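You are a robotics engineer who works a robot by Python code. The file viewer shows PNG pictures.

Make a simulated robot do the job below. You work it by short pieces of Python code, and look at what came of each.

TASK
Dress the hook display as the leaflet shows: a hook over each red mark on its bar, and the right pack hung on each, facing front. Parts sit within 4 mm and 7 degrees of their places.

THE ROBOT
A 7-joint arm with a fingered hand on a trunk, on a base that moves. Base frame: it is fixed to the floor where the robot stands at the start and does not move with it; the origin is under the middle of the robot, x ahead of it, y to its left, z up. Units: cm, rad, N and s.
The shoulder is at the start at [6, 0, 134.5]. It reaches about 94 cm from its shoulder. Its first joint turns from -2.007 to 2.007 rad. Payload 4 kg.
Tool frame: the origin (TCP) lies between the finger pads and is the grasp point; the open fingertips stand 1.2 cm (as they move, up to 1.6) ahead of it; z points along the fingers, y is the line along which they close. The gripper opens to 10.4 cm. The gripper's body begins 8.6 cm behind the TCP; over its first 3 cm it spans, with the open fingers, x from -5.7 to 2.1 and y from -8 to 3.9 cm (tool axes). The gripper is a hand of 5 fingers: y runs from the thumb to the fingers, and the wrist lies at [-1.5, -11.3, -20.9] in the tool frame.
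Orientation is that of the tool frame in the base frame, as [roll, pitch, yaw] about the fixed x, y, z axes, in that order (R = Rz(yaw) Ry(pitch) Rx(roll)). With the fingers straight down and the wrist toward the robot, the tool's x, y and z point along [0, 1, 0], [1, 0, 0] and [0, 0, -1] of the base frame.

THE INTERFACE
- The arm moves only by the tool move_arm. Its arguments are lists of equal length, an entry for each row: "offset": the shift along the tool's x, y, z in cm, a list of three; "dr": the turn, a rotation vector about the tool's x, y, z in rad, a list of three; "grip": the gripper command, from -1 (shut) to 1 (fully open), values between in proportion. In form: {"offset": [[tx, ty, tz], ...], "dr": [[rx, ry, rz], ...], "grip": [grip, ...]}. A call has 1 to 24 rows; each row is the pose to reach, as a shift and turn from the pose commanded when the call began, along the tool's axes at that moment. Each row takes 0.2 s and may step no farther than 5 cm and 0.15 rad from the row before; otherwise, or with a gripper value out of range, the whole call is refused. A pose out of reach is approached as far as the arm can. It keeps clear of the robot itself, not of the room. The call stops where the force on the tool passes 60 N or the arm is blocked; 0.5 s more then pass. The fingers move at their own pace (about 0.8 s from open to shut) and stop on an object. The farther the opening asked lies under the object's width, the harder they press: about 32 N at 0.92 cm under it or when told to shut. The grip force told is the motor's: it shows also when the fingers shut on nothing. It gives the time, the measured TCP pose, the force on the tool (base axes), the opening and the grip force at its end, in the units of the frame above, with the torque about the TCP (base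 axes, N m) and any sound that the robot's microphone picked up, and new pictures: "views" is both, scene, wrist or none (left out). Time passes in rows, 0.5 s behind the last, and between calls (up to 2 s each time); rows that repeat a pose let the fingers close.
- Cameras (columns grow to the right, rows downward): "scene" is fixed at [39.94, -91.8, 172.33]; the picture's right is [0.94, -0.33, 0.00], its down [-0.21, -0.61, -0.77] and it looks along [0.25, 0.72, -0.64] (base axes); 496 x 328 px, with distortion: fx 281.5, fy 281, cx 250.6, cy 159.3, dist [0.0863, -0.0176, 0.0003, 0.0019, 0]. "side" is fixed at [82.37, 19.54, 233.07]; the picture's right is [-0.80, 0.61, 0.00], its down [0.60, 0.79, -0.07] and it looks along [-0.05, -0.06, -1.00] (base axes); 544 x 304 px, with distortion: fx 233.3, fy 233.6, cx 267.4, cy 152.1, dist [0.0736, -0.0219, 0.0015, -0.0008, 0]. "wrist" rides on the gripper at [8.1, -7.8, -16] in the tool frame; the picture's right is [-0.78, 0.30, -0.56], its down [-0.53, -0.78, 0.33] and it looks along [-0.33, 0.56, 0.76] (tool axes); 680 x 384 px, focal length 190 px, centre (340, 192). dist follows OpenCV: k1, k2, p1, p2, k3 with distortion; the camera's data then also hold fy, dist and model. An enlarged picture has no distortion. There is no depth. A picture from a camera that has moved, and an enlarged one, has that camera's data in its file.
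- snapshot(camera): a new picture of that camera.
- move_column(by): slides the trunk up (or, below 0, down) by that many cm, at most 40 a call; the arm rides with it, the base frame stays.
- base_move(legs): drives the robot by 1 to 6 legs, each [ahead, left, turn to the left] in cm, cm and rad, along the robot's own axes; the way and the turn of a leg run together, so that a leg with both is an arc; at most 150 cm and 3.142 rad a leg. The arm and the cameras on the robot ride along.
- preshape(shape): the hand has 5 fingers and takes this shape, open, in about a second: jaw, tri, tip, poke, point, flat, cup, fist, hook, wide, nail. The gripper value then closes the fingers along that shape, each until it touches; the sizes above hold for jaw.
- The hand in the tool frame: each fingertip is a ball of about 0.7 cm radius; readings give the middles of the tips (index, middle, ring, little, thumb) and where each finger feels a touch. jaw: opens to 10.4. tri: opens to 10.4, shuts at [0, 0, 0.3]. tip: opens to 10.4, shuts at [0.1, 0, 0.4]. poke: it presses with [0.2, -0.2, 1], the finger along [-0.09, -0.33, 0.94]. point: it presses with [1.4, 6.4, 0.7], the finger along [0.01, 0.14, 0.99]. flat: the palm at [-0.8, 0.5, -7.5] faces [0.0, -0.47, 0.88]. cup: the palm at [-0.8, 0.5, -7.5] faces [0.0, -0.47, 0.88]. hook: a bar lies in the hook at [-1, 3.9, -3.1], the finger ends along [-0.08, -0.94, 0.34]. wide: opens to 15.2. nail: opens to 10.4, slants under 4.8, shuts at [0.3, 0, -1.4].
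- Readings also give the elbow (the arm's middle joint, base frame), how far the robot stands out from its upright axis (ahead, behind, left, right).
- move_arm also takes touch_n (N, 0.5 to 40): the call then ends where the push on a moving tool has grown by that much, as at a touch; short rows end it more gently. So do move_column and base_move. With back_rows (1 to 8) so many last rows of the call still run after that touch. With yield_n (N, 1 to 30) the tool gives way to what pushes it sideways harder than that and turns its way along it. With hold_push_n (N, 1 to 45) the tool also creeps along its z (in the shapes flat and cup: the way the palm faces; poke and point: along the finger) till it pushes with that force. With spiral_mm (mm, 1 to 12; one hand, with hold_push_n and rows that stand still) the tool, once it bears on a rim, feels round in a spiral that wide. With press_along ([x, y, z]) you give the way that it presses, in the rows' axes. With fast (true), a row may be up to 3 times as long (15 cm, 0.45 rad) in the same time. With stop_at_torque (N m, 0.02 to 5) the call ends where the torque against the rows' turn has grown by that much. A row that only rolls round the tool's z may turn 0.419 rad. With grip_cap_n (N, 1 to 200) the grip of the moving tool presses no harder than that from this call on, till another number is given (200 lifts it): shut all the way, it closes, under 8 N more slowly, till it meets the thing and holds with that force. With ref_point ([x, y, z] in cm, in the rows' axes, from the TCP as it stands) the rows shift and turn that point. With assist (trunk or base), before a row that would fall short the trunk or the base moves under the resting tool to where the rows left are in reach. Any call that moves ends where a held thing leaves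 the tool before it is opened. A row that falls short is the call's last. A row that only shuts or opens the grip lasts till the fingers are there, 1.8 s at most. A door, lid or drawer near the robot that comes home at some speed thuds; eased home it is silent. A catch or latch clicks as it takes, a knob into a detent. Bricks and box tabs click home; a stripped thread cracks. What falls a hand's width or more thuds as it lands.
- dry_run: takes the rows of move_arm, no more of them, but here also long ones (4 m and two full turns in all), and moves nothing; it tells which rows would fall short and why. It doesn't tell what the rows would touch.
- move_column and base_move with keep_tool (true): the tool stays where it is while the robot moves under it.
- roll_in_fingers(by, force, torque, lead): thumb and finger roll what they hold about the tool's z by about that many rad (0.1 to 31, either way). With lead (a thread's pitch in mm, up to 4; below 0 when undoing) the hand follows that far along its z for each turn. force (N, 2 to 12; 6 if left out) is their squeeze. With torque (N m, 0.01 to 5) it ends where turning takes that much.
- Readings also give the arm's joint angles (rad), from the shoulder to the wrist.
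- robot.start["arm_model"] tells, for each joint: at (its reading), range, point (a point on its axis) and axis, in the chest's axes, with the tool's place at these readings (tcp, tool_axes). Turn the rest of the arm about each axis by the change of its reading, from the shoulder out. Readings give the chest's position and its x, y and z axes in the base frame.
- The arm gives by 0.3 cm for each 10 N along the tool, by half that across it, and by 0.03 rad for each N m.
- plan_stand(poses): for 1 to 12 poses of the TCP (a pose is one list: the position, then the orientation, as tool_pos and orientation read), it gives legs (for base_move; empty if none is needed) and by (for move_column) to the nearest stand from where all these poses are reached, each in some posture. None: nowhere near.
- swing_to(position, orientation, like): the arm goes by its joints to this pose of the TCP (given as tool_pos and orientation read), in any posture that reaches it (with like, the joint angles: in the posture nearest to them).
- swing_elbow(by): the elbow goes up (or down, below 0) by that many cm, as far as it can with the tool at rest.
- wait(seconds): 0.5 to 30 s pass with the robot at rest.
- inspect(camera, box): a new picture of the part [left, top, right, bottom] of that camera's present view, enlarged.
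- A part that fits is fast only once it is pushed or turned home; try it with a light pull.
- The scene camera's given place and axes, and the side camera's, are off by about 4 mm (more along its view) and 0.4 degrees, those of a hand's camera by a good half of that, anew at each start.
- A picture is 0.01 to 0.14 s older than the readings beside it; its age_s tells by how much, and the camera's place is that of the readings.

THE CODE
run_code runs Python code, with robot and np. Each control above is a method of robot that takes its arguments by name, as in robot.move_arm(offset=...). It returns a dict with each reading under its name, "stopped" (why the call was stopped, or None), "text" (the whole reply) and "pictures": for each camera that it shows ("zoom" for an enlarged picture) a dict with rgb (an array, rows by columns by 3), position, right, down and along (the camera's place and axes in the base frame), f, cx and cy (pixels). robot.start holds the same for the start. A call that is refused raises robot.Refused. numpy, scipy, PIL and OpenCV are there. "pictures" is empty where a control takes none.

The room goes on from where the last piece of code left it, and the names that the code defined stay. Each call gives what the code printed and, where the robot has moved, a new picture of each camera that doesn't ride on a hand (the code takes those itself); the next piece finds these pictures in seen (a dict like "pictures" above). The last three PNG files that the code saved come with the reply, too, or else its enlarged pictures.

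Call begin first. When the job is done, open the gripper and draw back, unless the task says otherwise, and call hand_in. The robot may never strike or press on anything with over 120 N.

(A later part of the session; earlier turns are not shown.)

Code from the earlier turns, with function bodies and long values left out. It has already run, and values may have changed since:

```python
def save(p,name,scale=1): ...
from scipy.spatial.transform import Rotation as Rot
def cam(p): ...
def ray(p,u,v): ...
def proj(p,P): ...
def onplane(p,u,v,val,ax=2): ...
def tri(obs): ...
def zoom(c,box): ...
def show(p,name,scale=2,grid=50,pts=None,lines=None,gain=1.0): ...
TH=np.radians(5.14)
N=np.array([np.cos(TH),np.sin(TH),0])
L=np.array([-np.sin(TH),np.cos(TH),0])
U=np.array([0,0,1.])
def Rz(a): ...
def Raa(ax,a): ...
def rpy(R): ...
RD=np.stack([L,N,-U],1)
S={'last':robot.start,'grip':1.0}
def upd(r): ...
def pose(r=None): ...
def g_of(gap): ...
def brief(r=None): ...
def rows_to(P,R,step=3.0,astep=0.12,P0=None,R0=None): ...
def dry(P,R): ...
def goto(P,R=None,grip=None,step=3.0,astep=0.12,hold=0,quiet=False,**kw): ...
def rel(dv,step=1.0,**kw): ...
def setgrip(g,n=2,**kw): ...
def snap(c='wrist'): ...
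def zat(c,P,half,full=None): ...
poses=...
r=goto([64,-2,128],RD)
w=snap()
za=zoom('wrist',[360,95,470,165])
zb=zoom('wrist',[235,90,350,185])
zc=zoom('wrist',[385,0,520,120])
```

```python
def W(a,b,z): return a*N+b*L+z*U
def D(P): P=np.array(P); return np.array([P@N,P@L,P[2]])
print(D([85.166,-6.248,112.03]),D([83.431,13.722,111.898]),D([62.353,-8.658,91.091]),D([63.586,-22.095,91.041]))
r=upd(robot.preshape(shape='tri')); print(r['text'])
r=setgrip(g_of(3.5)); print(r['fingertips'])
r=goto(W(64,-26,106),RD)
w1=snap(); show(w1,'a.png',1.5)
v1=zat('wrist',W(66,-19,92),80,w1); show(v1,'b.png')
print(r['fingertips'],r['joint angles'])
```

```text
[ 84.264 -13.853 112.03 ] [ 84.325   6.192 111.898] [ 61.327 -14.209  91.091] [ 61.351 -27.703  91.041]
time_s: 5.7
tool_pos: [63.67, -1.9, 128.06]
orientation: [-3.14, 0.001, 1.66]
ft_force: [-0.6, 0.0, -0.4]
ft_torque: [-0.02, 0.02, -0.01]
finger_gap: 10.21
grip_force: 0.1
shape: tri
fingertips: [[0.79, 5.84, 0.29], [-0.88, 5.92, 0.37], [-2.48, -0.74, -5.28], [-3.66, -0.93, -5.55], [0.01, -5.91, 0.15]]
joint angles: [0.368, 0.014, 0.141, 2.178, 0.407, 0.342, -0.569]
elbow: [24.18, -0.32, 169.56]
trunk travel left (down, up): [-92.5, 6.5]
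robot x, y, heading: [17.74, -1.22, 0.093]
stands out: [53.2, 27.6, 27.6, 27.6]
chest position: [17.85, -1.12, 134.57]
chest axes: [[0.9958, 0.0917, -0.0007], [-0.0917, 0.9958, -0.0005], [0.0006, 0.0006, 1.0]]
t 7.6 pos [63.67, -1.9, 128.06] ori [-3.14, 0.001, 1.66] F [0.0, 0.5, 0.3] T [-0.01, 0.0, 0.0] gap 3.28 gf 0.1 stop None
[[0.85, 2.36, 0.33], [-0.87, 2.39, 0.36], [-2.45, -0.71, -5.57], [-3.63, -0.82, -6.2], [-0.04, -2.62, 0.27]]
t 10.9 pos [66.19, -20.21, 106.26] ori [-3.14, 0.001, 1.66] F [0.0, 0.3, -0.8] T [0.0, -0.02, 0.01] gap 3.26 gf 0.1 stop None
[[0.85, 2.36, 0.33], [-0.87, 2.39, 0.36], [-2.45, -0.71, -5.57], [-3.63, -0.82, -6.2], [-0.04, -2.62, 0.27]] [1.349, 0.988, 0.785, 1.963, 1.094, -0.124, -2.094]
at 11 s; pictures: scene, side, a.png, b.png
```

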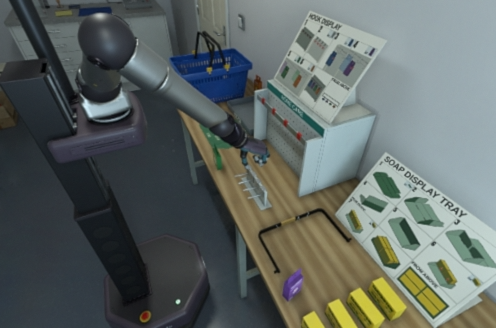

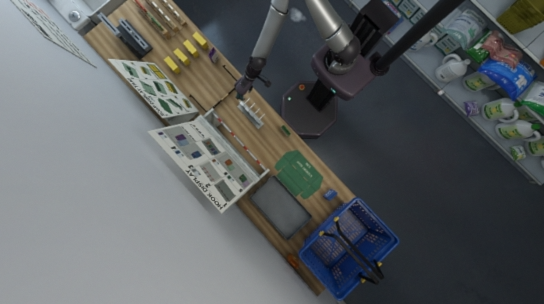

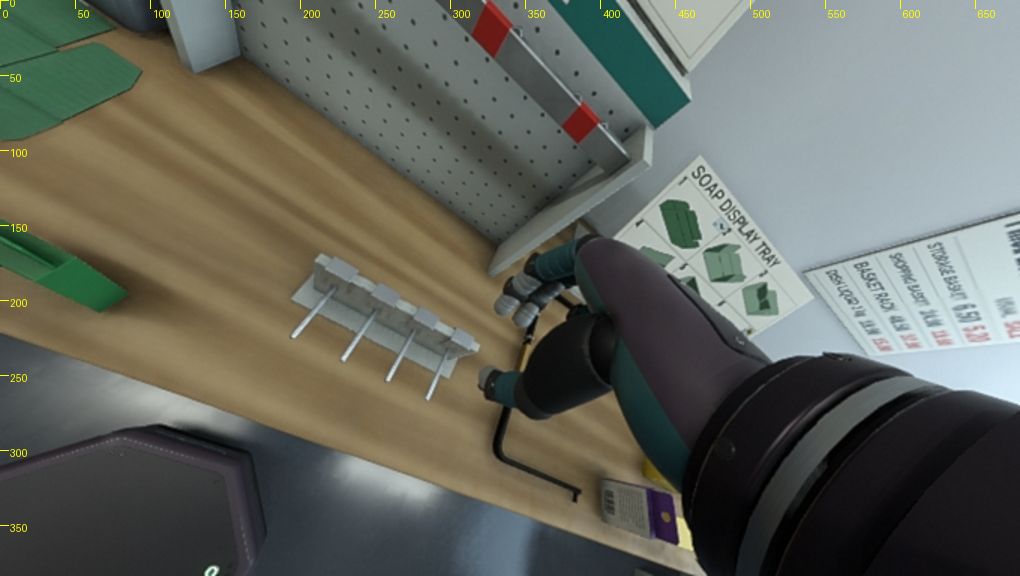

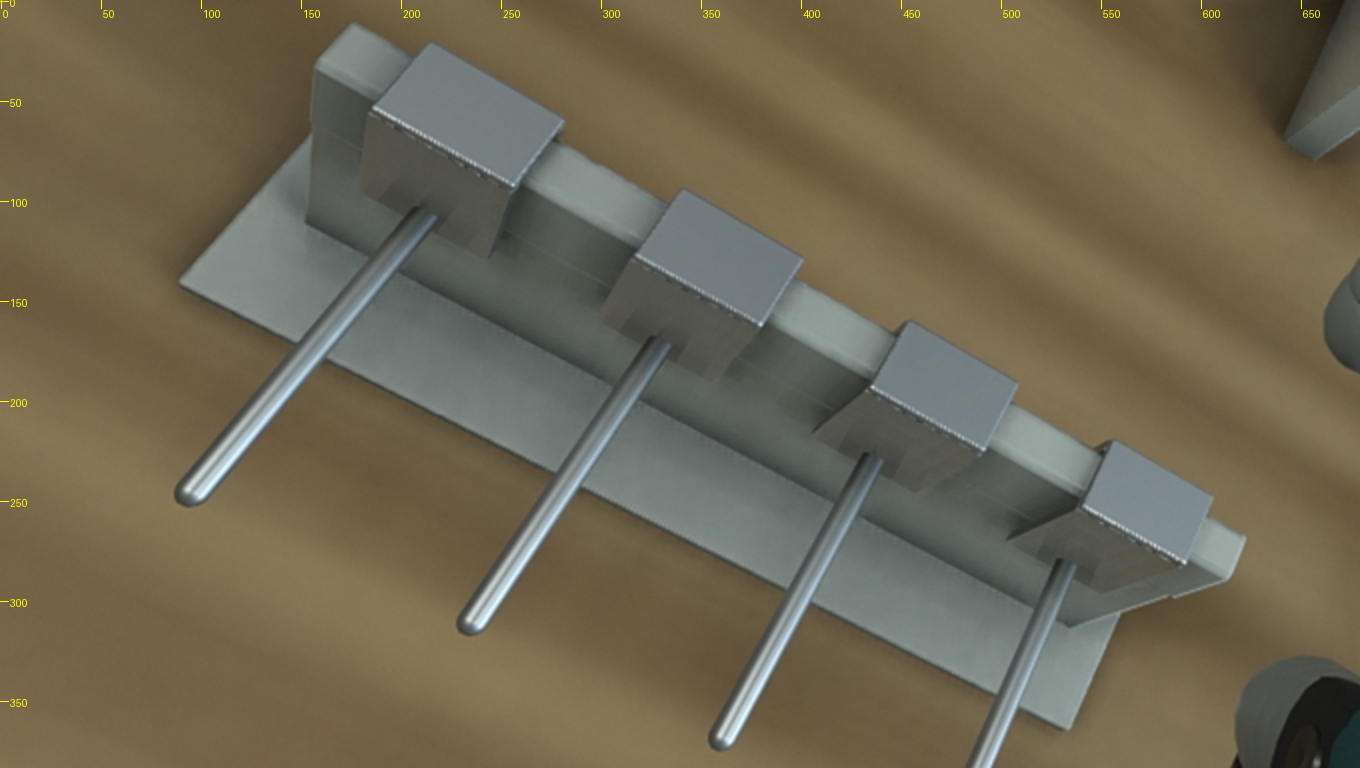

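```python
def fine(P,R=None,tol=0.06,n=3,**kw):
    if R is None: R=pose()[1]
    r=goto(P,R,quiet=True,**kw)
    for i in range(n):
        P0,R0=pose()
        if r['stopped']: break
        if np.linalg.norm(P0-P)<tol and np.linalg.norm(Rot.from_matrix(R0.T@R).as_rotvec())<0.004: break
        r=goto(P,R,quiet=True,**{k:v for k,v in kw.items() if k=='touch_n'})
    P0,R0=pose(); print('at D',D(P0),'err',D(P0-P),'rot err',Rot.from_matrix(R.T@R0).as_rotvec(),'F',r['ft_force'],'gap',r['finger_gap'],'stop',r['stopped'])
    return r
r=fine(W(70,-36,104),RD)
w2=snap(); v2=zat('wrist',W(66,-21,92),90,w2); show(v2,'a.png')
r=fine(W(56,-22,104),RD)
w3=snap(); v3=zat('wrist',W(66,-21,92),80,w3); show(v3,'b.png')
```

```text
at D [ 69.909 -35.968 104.02 ] err [-0.091  0.032  0.02 ] rot err [ 0.007  0.006 -0.001] F [-0.1, -0.4, -0.7] gap 3.26 stop None
at D [ 55.956 -21.861 103.99 ] err [-0.044  0.139 -0.01 ] rot err [-0.     0.003  0.001] F [0.0, -0.4, 0.1] gap 3.26 stop None
at 19 s; pictures: scene, side, a.png, b.png
```

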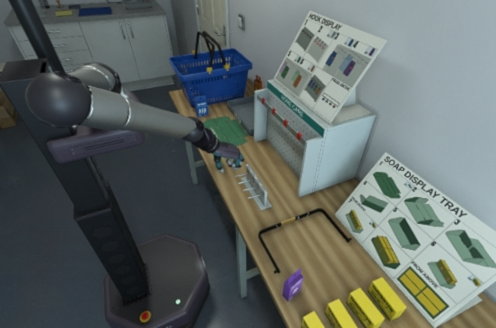

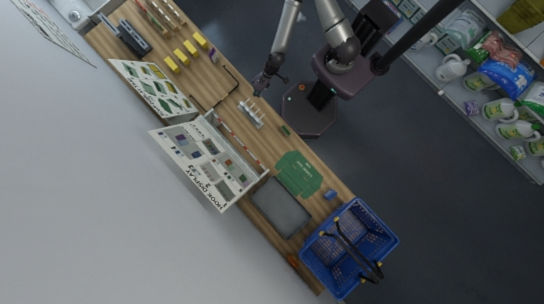

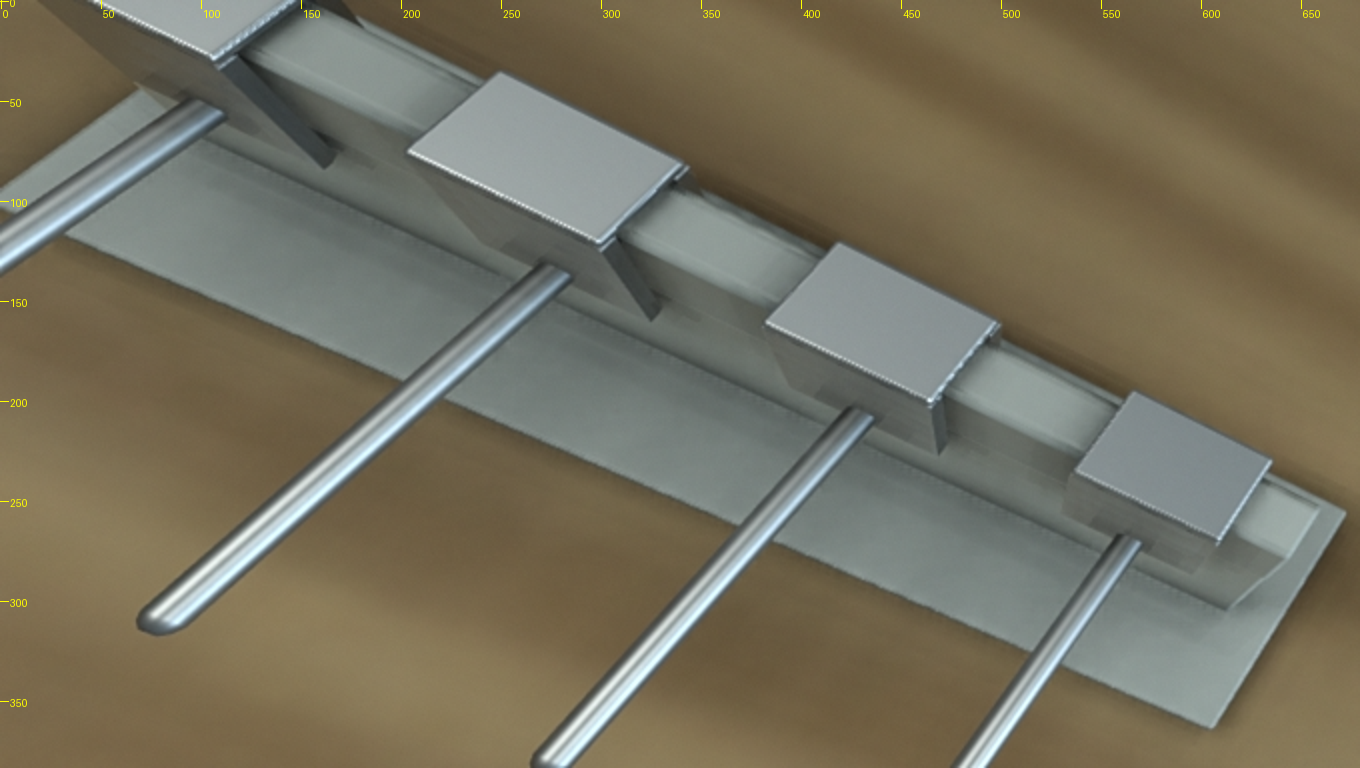

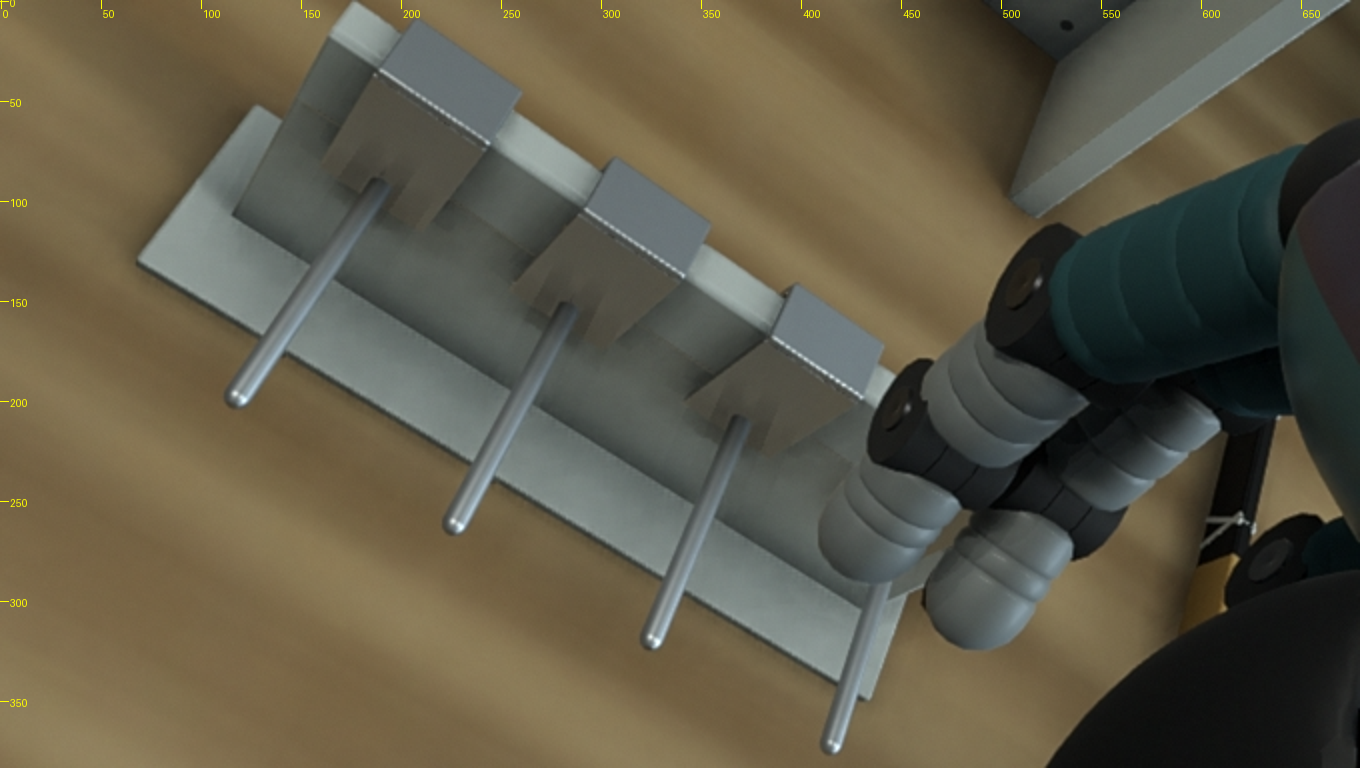

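```python
def T2(*obs,name=''):
    X,res=tri([(p,u/2-.25,v/2-.25) for p,u,v in obs]); print(name,D(X),res); return X
# corners FL, FR, BR, BL
H={}
H[1]=[T2((v1,370,109),(v3,377,68)),T2((v1,512,189),(v2,216,60),(v3,490,146)),T2((v1,565,122),(v3,522,94)),T2((v1,431,41),(v3,416,17))]
H[2]=[T2((v1,634,256),(v2,407,152),(v3,584,207)),T2((v1,761,327),(v2,599,244),(v3,686,277)),T2((v1,803,260),(v2,687,167),(v3,711,226)),T2((v1,684,188),(v2,500,71),(v3,614,156))]
H[3]=[T2((v1,869,386),(v2,765,323),(v3,771,336)),T2((v1,983,452),(v2,931,403),(v3,863,400)),T2((v1,1018,384),(v2,1001,325),(v3,884,346)),T2((v1,909,320),(v2,839,241),(v3,795,283))]
H[4]=[T2((v1,1080,505),(v2,1074,472)),T2((v1,1184,564),(v2,1219,542)),T2((v1,1214,497),(v2,1272,461)),T2((v1,1113,438),(v2,1134,391))]
for k in H: print(k,D(np.mean(H[k],0)))
T2((v1,190,492),(v3,237,396),name='tip1');T2((v1,471,622),(v2,160,617),(v3,455,523),name='tip2');T2((v1,722,738),(v3,652,639),name='tip3')
T2((v1,660,343),(v2,556,272),(v3,567,309),name='root2');T2((v1,873,459),(v2,860,414),(v3,741,422),name='root3')
T2((v1,711,381),(v2,652,322),(v3,607,352),name='plate bottom');T2((v1,179,283),(v3,136,263),name='base');T2((v1,1069,731),(v2,1212,729),(v3,868,700),name='base')
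```

```text
[ 66.826 -12.745  94.152] [0.021 0.021]
 [ 66.896 -15.128  93.986] [0.075 0.039 0.045]
 [ 68.309 -15.103  94.107] [0.046 0.046]
 [ 68.343 -12.757  94.13 ] [0.035 0.035]
 [ 66.924 -17.238  93.981] [0.055 0.071 0.044]
 [ 66.9   -19.597  94.047] [0.063 0.046 0.033]
 [ 68.385 -19.597  93.947] [0.081 0.068 0.035]
 [ 68.379 -17.237  94.03 ] [0.056 0.058 0.013]
 [ 66.944 -21.713  93.961] [0.078 0.062 0.033]
 [ 66.91  -24.065  94.001] [0.064 0.028 0.04 ]
 [ 68.401 -24.076  93.959] [0.083 0.071 0.03 ]
 [ 68.392 -21.703  94.011] [0.056 0.042 0.021]
 [ 66.98 -26.18  93.81] [0.063 0.063]
 [ 66.94 -28.52  93.94] [0.049 0.049]
 [ 68.381 -28.501  94.078] [0.051 0.051]
 [ 68.436 -26.174  93.91 ] [0.065 0.065]
1 [ 67.594 -13.933  94.094]
2 [ 67.647 -18.417  94.001]
3 [ 67.662 -22.889  93.983]
4 [ 67.684 -27.344  93.935]
tip1 [ 61.099 -13.925  91.409] [0.04 0.04]
tip2 [ 61.137 -18.409  91.295] [0.051 0.031 0.027]
tip3 [ 61.147 -22.872  91.308] [0.031 0.031]
root2 [ 66.914 -18.388  90.693] [0.053 0.046 0.017]
root3 [ 66.907 -22.868  90.755] [0.051 0.028 0.027]
plate bottom [ 66.936 -19.614  90.117] [0.11  0.043 0.072]
base [ 65.213 -10.714  85.612] [0.052 0.052]
base [ 65.262 -30.546  85.667] [0.028 0.03  0.012]
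at 19 s; pictures: none, as the robot has not moved
```

```python
r=goto(W(62,-18,122),RD,quiet=True)
r=fine(W(80,-14,122),RD); print(r['joint angles'],r['elbow'])
w4=snap(); u1=zat('wrist',W(84.3,1.2,111),100,w4); show(u1,'a.png'); u1b=zat('wrist',W(84.3,-9,111),80,w4)
r=fine(W(74,-8,121),RD)
w5=snap(); u2=zat('wrist',W(84.3,1.2,111),80,w5); show(u2,'b.png')
show(w4,'c.png',1.5)
```

```text
at D [ 79.925 -13.806 122.09 ] err [-0.075  0.194  0.09 ] rot err [ 0.003  0.002 -0.   ] F [0.2, 0.3, 0.1] gap 3.26 stop None
[1.03, 0.902, 1.145, 1.658, 1.895, -0.597, -2.562] [40.11, -22.89, 156.46]
at D [ 73.967  -8.039 120.96 ] err [-0.033 -0.039 -0.04 ] rot err [-0.003 -0.002  0.007] F [0.3, -0.6, -0.2] gap 3.26 stop None
at 28 s; pictures: scene, side, a.png, b.png, c.png
```

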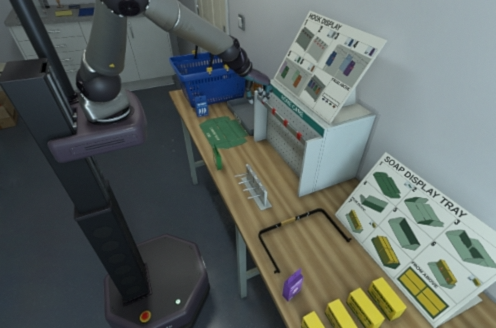

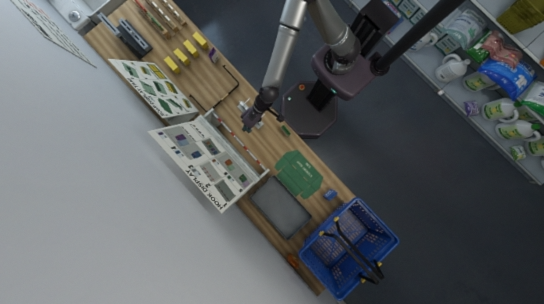

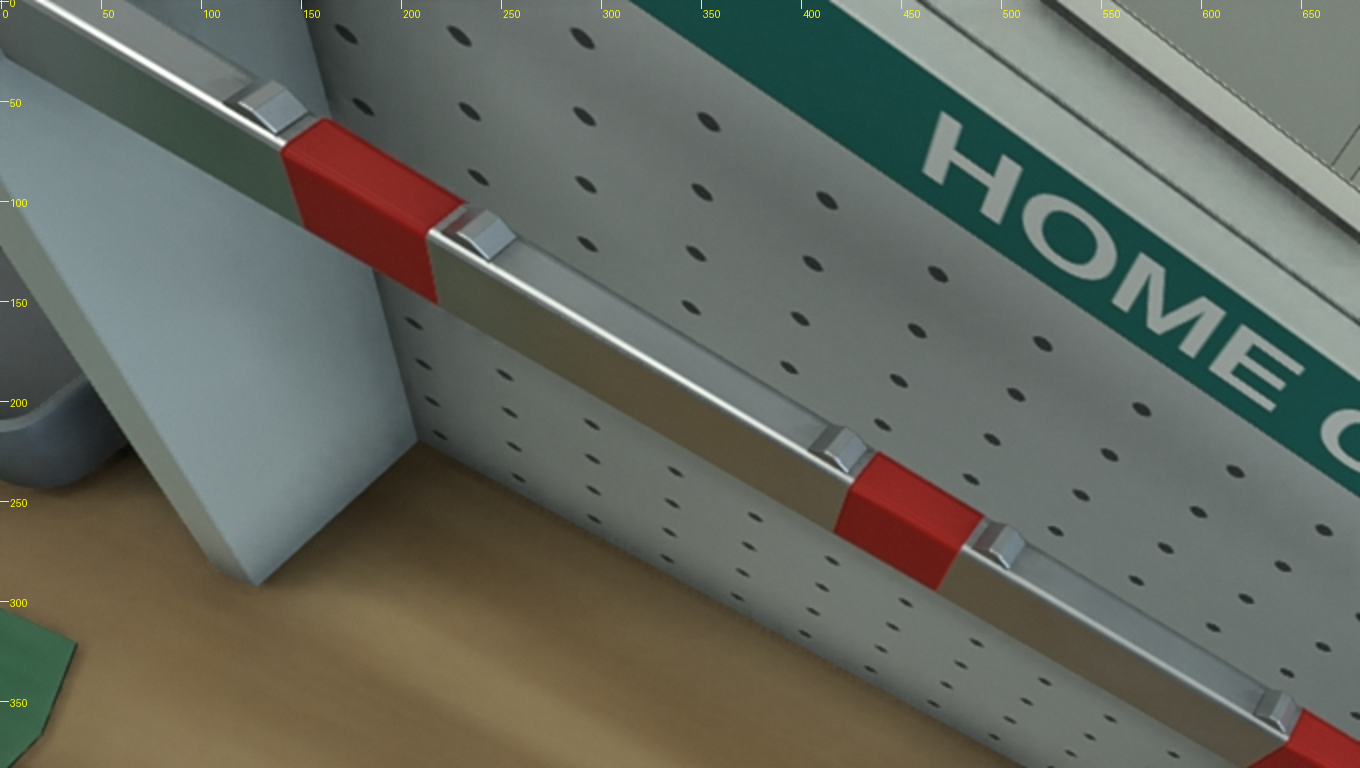

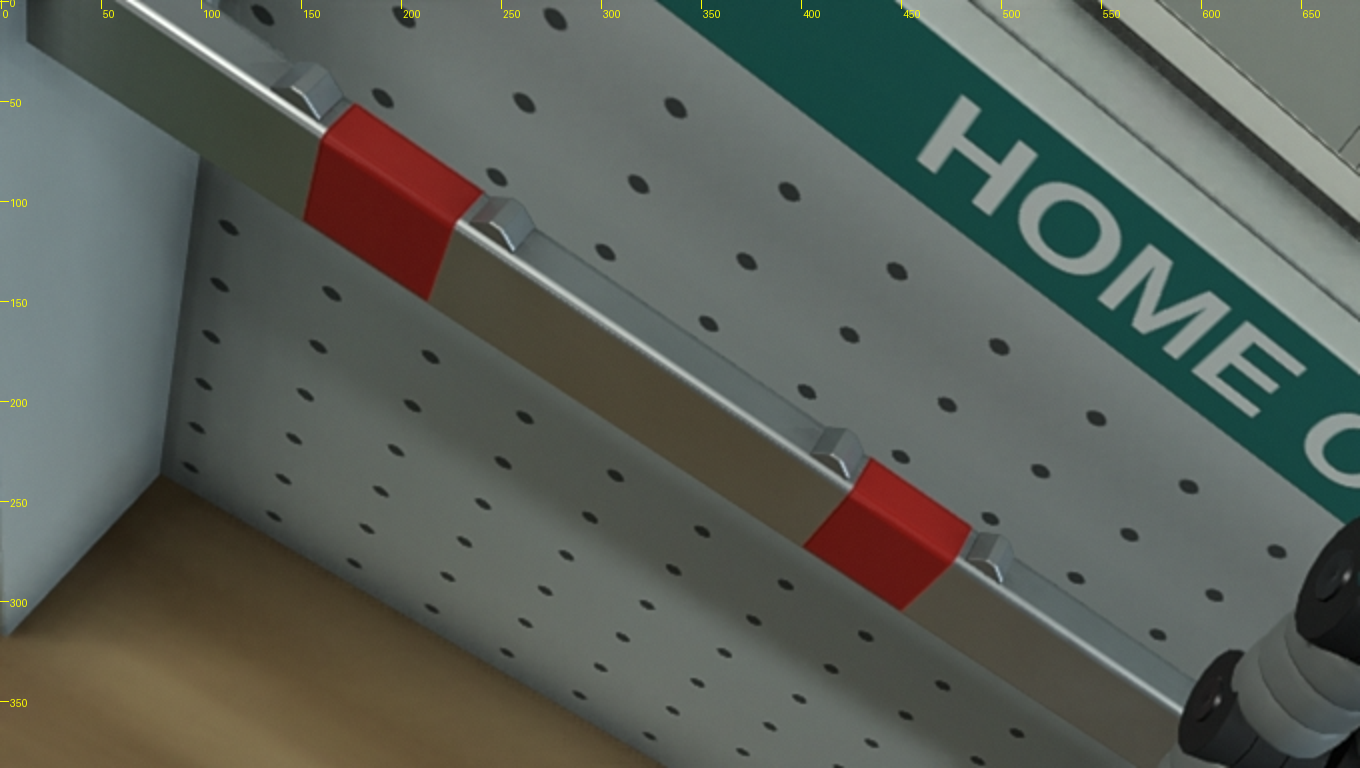

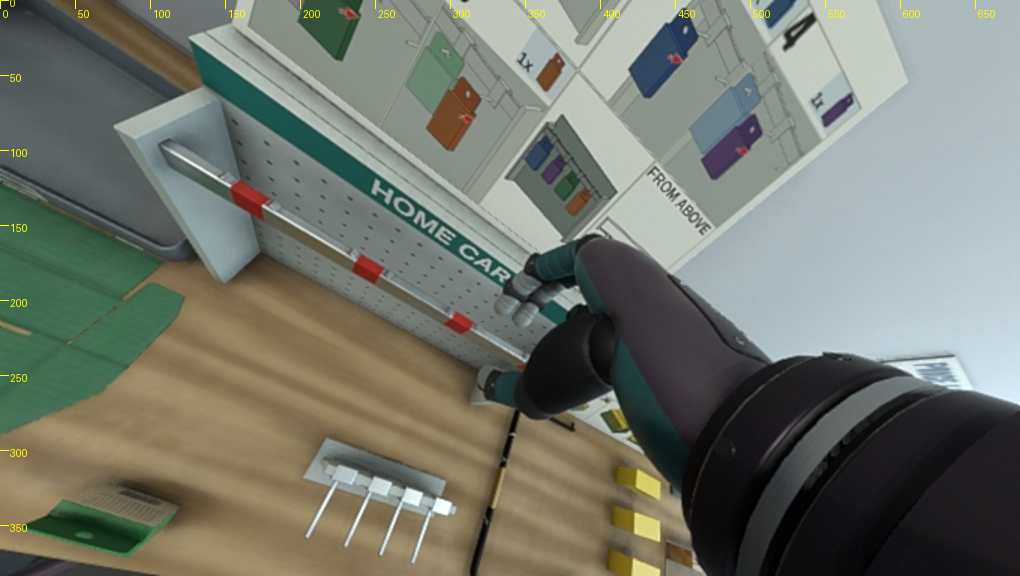

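```python
M1=[T2((u1,281,150),(u2,322,139),(zb,455,199)),T2((u1,427,236),(u2,455,224),(zb,539,260)),T2((u1,467,202),(u2,484,192),(zb,555,240)),T2((u1,325,117),(u2,354,103),(zb,472,179))]
M2=[T2((u1,850,486),(u2,849,493),(zb,795,454)),T2((u1,961,550),(u2,954,561),(zb,867,504)),T2((u1,984,514),(u2,973,527),(zb,879,483)),T2((u1,877,451),(u2,871,457),(zb,808,430))]
print(D(np.mean(M1,0)),D(np.mean(M2,0)))
T2((u1,304,226),(u2,303,219),(zb,432,259),name='bottom');T2((u1,936,591),(u2,901,611),(zb,829,544),name='bottom')
T2((u1,941,113),(u2,961,95),(zb,876,178),name='H')
r=fine(W(80,-34,122),RD)
w6=snap(); u3=zat('wrist',W(84.3,-18.8,111),100,w6); show(u3,'a.png')
r=fine(W(72,-28,121),RD)
w7=snap(); u4=zat('wrist',W(84.3,-18.8,111),80,w7); show(u4,'b.png')
```

```text
[ 83.496   7.486 112.376] [0.075 0.152 0.146]
 [ 83.541   5.229 112.369] [0.045 0.167 0.161]
 [ 84.512   5.271 112.265] [0.071 0.154 0.17 ]
 [ 84.469   7.551 112.297] [0.075 0.146 0.165]
 [ 83.714  -2.422 112.046] [0.069 0.149 0.202]
 [ 83.771  -4.721 112.053] [0.048 0.161 0.202]
 [ 84.677  -4.711 112.063] [0.098 0.136 0.22 ]
 [ 84.619  -2.401 112.12 ] [0.065 0.127 0.178]
[ 84.005   6.384 112.327] [ 84.195  -3.564 112.07 ]
bottom [ 83.477   7.486 110.087] [0.086 0.163 0.185]
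bottom [ 83.664  -4.695 109.82 ] [0.047 0.18  0.209]
H [ 89.041  -0.148 116.504] [0.044 0.165 0.183]
at D [ 79.432 -32.346 121.97 ] err [-0.568  1.654 -0.03 ] rot err [-0.006 -0.006  0.029] F [0.6, 0.0, -0.2] gap 3.26 stop None
at D [ 72.014 -28.075 121.05 ] err [ 0.014 -0.075  0.05 ] rot err [ 0.004 -0.002  0.004] F [0.5, 0.6, -0.6] gap 3.26 stop None
at 36 s; pictures: scene, side, a.png, b.png
```

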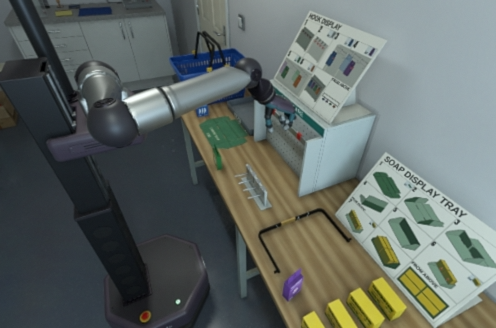

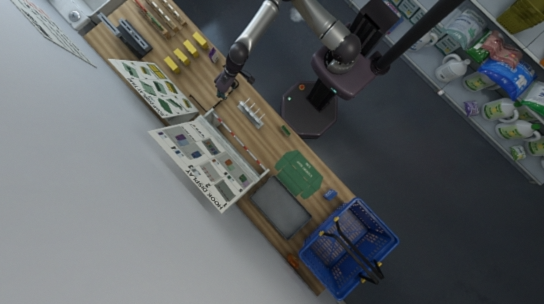

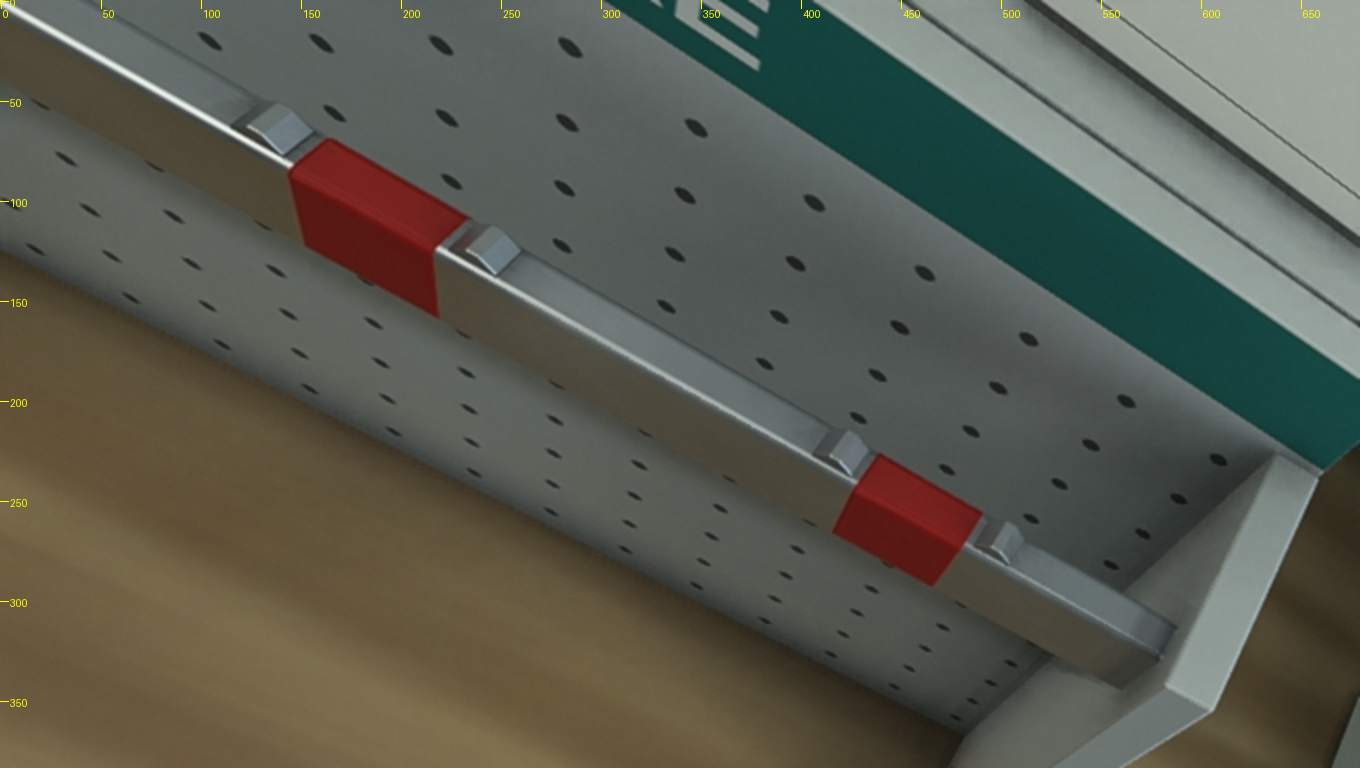

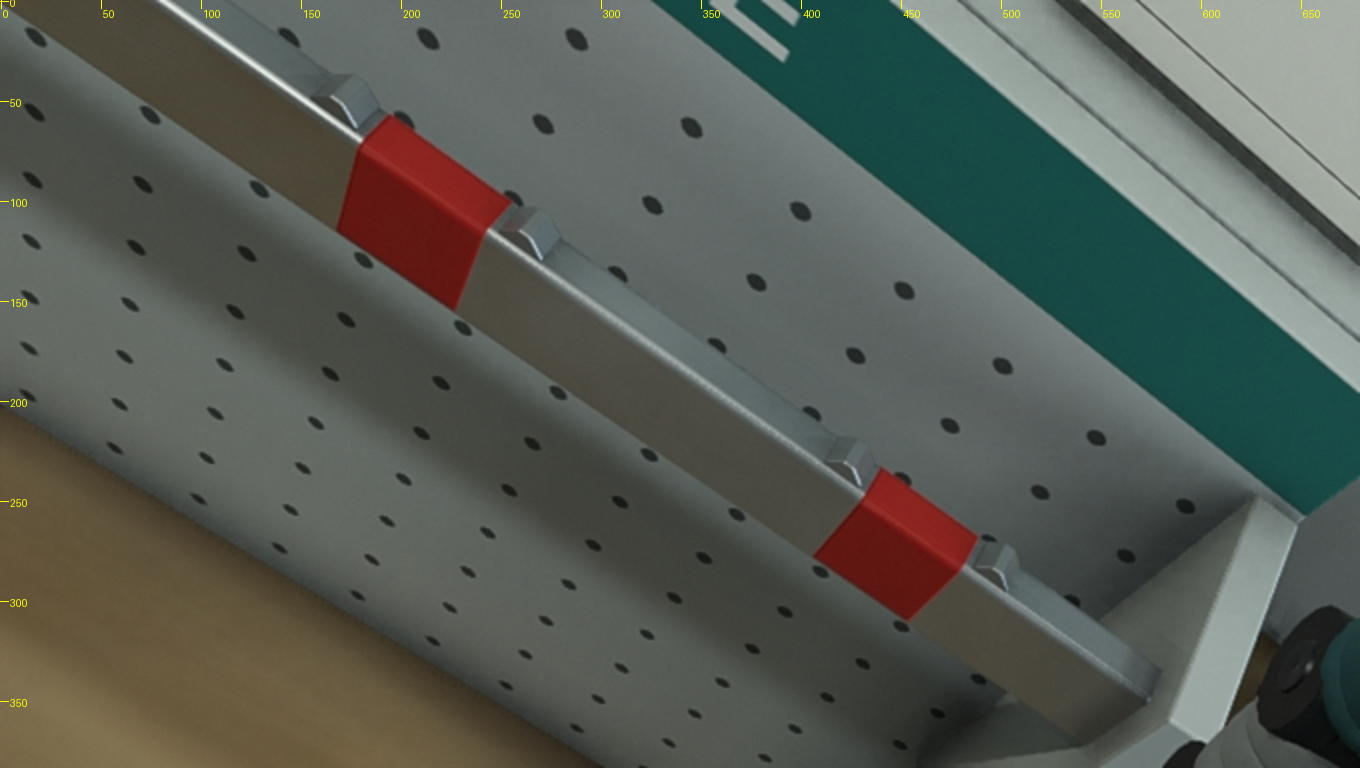

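```python
M3=[T2((u3,289,172),(u4,358,149)),T2((u3,433,251),(u4,486,232)),T2((u3,471,218),(u4,511,202)),T2((u3,328,138),(u4,388,113))]
M4=[T2((u3,854,486),(u4,862,498)),T2((u3,963,547),(u4,960,569)),T2((u3,983,513),(u4,979,537)),T2((u3,878,452),(u4,881,467))]
print(D(np.mean(M3,0)),D(np.mean(M4,0)))
T2((u3,1321,474),(u4,1301,519),name='side top back'); T2((u3,1166,684),(u4,1170,720),name='side top front')
print(S['last']['text'])
print(dry(W(67.6,-13.9,100),RD))
```

```text
[ 83.678 -12.492 111.996] [0.052 0.052]
 [ 83.603 -14.82  112.245] [0.034 0.034]
 [ 84.622 -14.76  112.052] [0.025 0.025]
 [ 84.534 -12.498 112.16 ] [0.017 0.017]
 [ 83.644 -22.471 112.212] [0.041 0.041]
 [ 83.73  -24.763 112.055] [0.03 0.03]
 [ 84.51  -24.747 112.249] [0.045 0.045]
 [ 84.542 -22.472 112.199] [0.049 0.049]
[ 84.109 -13.642 112.113] [ 84.107 -23.613 112.179]
side top back [ 89.038 -30.477 113.624] [0.016 0.016]
side top front [ 82.661 -29.453 113.367] [0.056 0.056]
time_s: 36.3
tool_pos: [74.24, -21.51, 121.05]
orientation: [-3.138, 0.002, 1.657]
ft_force: [0.5, 0.6, -0.6]
ft_torque: [0.0, -0.04, 0.0]
finger_gap: 3.26
grip_force: 0.1
shape: tri
fingertips: [[0.85, 2.36, 0.33], [-0.92, 2.51, 0.42], [-2.45, -0.71, -5.57], [-3.63, -0.82, -6.2], [-0.04, -2.62, 0.27]]
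joint angles: [1.491, 1.433, 1.653, 1.709, 1.55, -1.011, -2.864]
elbow: [29.64, -34.71, 140.09]
joints allow a turn about the tool's z of: [6.283, 0.0]
trunk travel left (down, up): [-93.2, 5.8]
robot x, y, heading: [17.74, -1.22, 0.093]
stands out: [60.4, 27.6, 27.6, 41.3]
chest position: [17.94, -1.25, 135.19]
chest axes: [[0.9958, 0.0917, -0.001], [-0.0917, 0.9958, 0.001], [0.001, -0.0009, 1.0]]
every row is in reach
fingertips at the last pose, as now bent (base frame): [[70.9, -6.6, 99.6], [71.1, -8.3, 99.6], [68.1, -10.3, 105.4], [68.1, -11.4, 106.1], [66.0, -7.9, 99.6]]
at 36 s; pictures: scene, side
```

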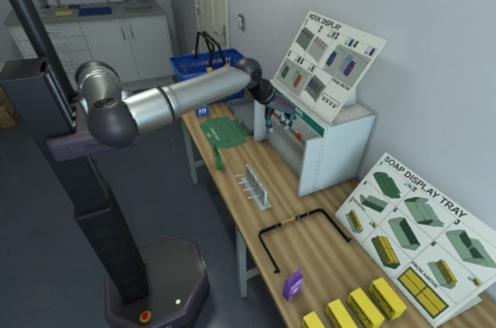

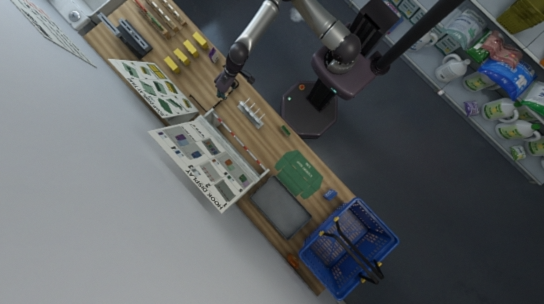

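```python
r=goto(W(66,-14,121),RD,quiet=True)
r=upd(robot.base_move(legs=[[1,-12,0]],keep_tool=True)); brief(); print(r['joint angles'],r['elbow'],r['robot x, y, heading'])
r=upd(robot.swing_elbow(by=20)); brief(); print(r['joint angles'],r['elbow'])
r=setgrip(g_of(2.8))
r=fine(W(67.6,-14,108),RD); print(r['joint angles'],r['elbow'],r['fingertips'])
P0,R0=pose()
s=zat('scene',P0+[0,0,4],40)
ln=[(P0+R0@np.array([0,y,-12]),P0+R0@np.array([0,y,1])) for y in (0,4,5)]+[(P0+R0@np.array([0,-5,z]),P0+R0@np.array([0,5,z])) for z in (0,-5,-10)]
show(s,'a.png',lines=ln,pts=[P0+R0@np.array(f) for f in r['fingertips']],gain=1.4)
w=snap(); hz=zoom('wrist',[290,140,450,300]); show(hz,'b.png',pts=[P0+R0@np.array(f) for f in r['fingertips']],gain=1.3)
```

```text
t 41.8 pos [66.79, -7.85, 120.83] ori [3.139, -0.004, 1.664] F [-0.9, -0.3, 0.6] T [-0.01, -0.01, -0.03] gap 3.26 gf 0.0 stop None
[1.192, 1.278, 1.681, 2.248, 1.265, -1.183, -1.934] [41.17, -42.13, 145.08] [19.9, -13.19, 0.092]
t 43.8 pos [66.8, -7.81, 120.83] ori [3.139, -0.004, 1.664] F [-0.5, -0.7, -0.4] T [0.0, -0.01, 0.02] gap 3.26 gf 0.1 stop None
[1.096, 0.555, 1.25, 2.248, 1.496, -0.466, -1.749] [35.84, -28.12, 164.95]
t 45.6 pos [66.68, -8.05, 120.9] ori [3.139, -0.004, 1.664] F [-0.7, 0.3, -0.1] T [-0.01, -0.01, -0.04] gap 2.66 gf 0.0 stop None
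at D [ 67.617 -14.004 107.98 ] err [ 0.017 -0.004 -0.02 ] rot err [-0.003 -0.     0.004] F [-0.4, 0.0, 0.3] gap 2.66 stop None
[0.885, 1.038, 0.984, 2.196, 0.81, -0.719, -1.356] [47.18, -33.64, 153.05] [[0.94, 2.08, 0.34], [-0.93, 2.14, 0.44], [-2.45, -0.71, -5.57], [-3.75, -0.77, -6.2], [0.01, -2.17, 0.32]]
at 49 s; pictures: scene, side, a.png, b.png
```

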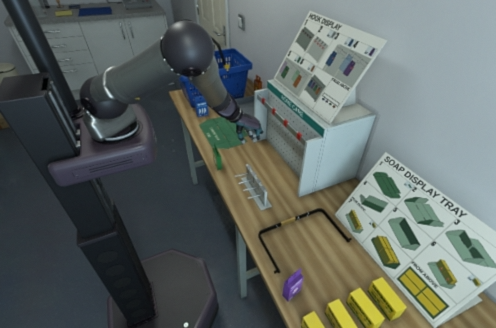

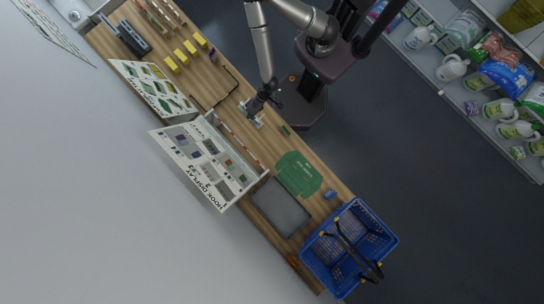

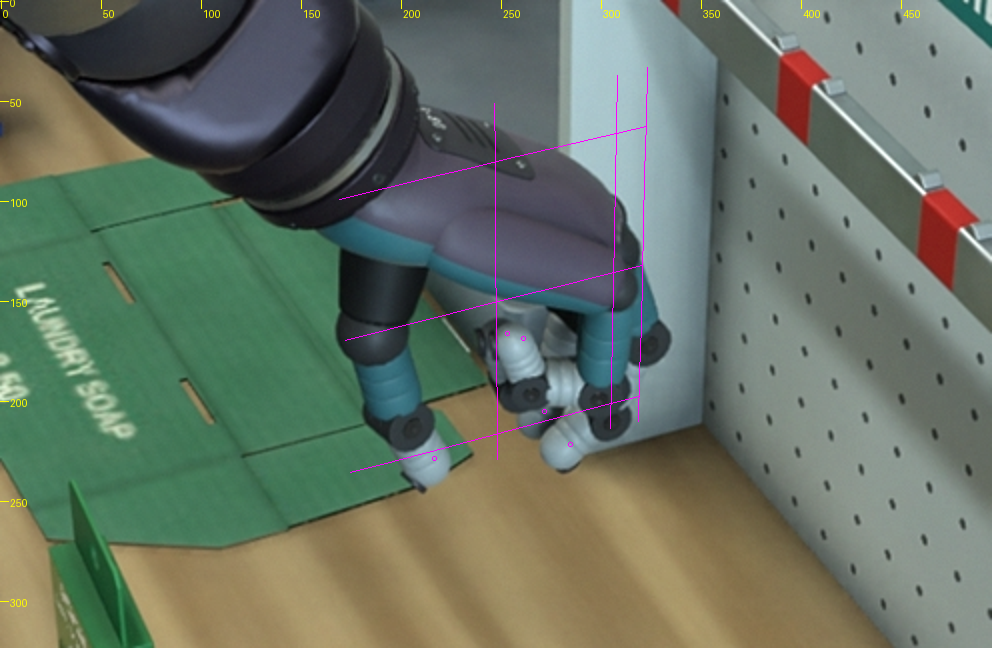

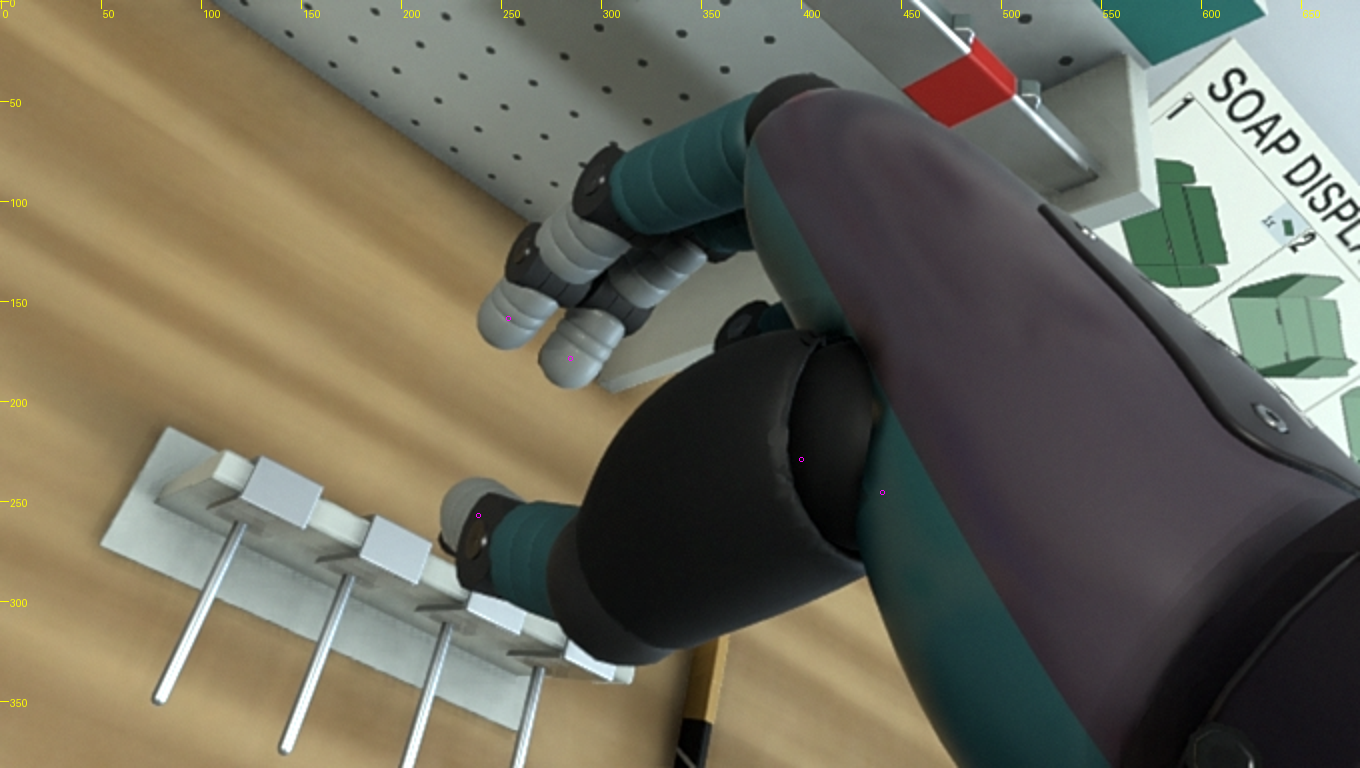

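```python
def intool(p,u,v,x,P0,R0):
    o,d=ray(p,u/2-.25,v/2-.25); o=R0.T@(o-P0); d=R0.T@d
    return o+d*(x-o[0])/d[0]
print('mid tip',intool(s,561,451,-0.93,P0,R0),'mid PIP',intool(s,648,342,-0.93,P0,R0),'mid DIP',intool(s,610,420,-.93,P0,R0),'thumb',intool(s,428,466,0,P0,R0),'mcp',intool(s,622,245,-.9,P0,R0))
r=upd(robot.preshape(shape='tip')); r=setgrip(g_of(2.6)); print(r['fingertips'])
P0,R0=pose()
s=zat('scene',P0+[0,0,4],40)
show(s,'a.png',lines=ln,pts=[P0+R0@np.array(f) for f in r['fingertips']],gain=1.4)
hz=zoom('wrist',[290,140,450,300]); show(hz,'b.png',pts=[P0+R0@np.array(f) for f in r['fingertips']],gain=1.3)
```

```text
mid tip [-0.93   1.82   0.626] mid PIP [-0.93   4.81  -2.711] mid DIP [-0.93   3.532 -0.076] thumb [ 0.    -2.377  0.561] mcp [-0.9    3.844 -6.556]
t 52.1 pos [68.62, -7.86, 107.98] ori [3.139, 0.0, 1.657] F [0.5, -0.3, 0.8] T [0.01, -0.03, -0.01] gap 2.26 gf 0.1 stop None
[[0.0, 1.75, 0.43], [-0.93, -0.43, -4.71], [-2.46, -0.69, -5.63], [-3.67, -0.85, -6.23], [-0.01, -1.93, 0.33]]
at 52 s; pictures: scene, side, a.png, b.png
```

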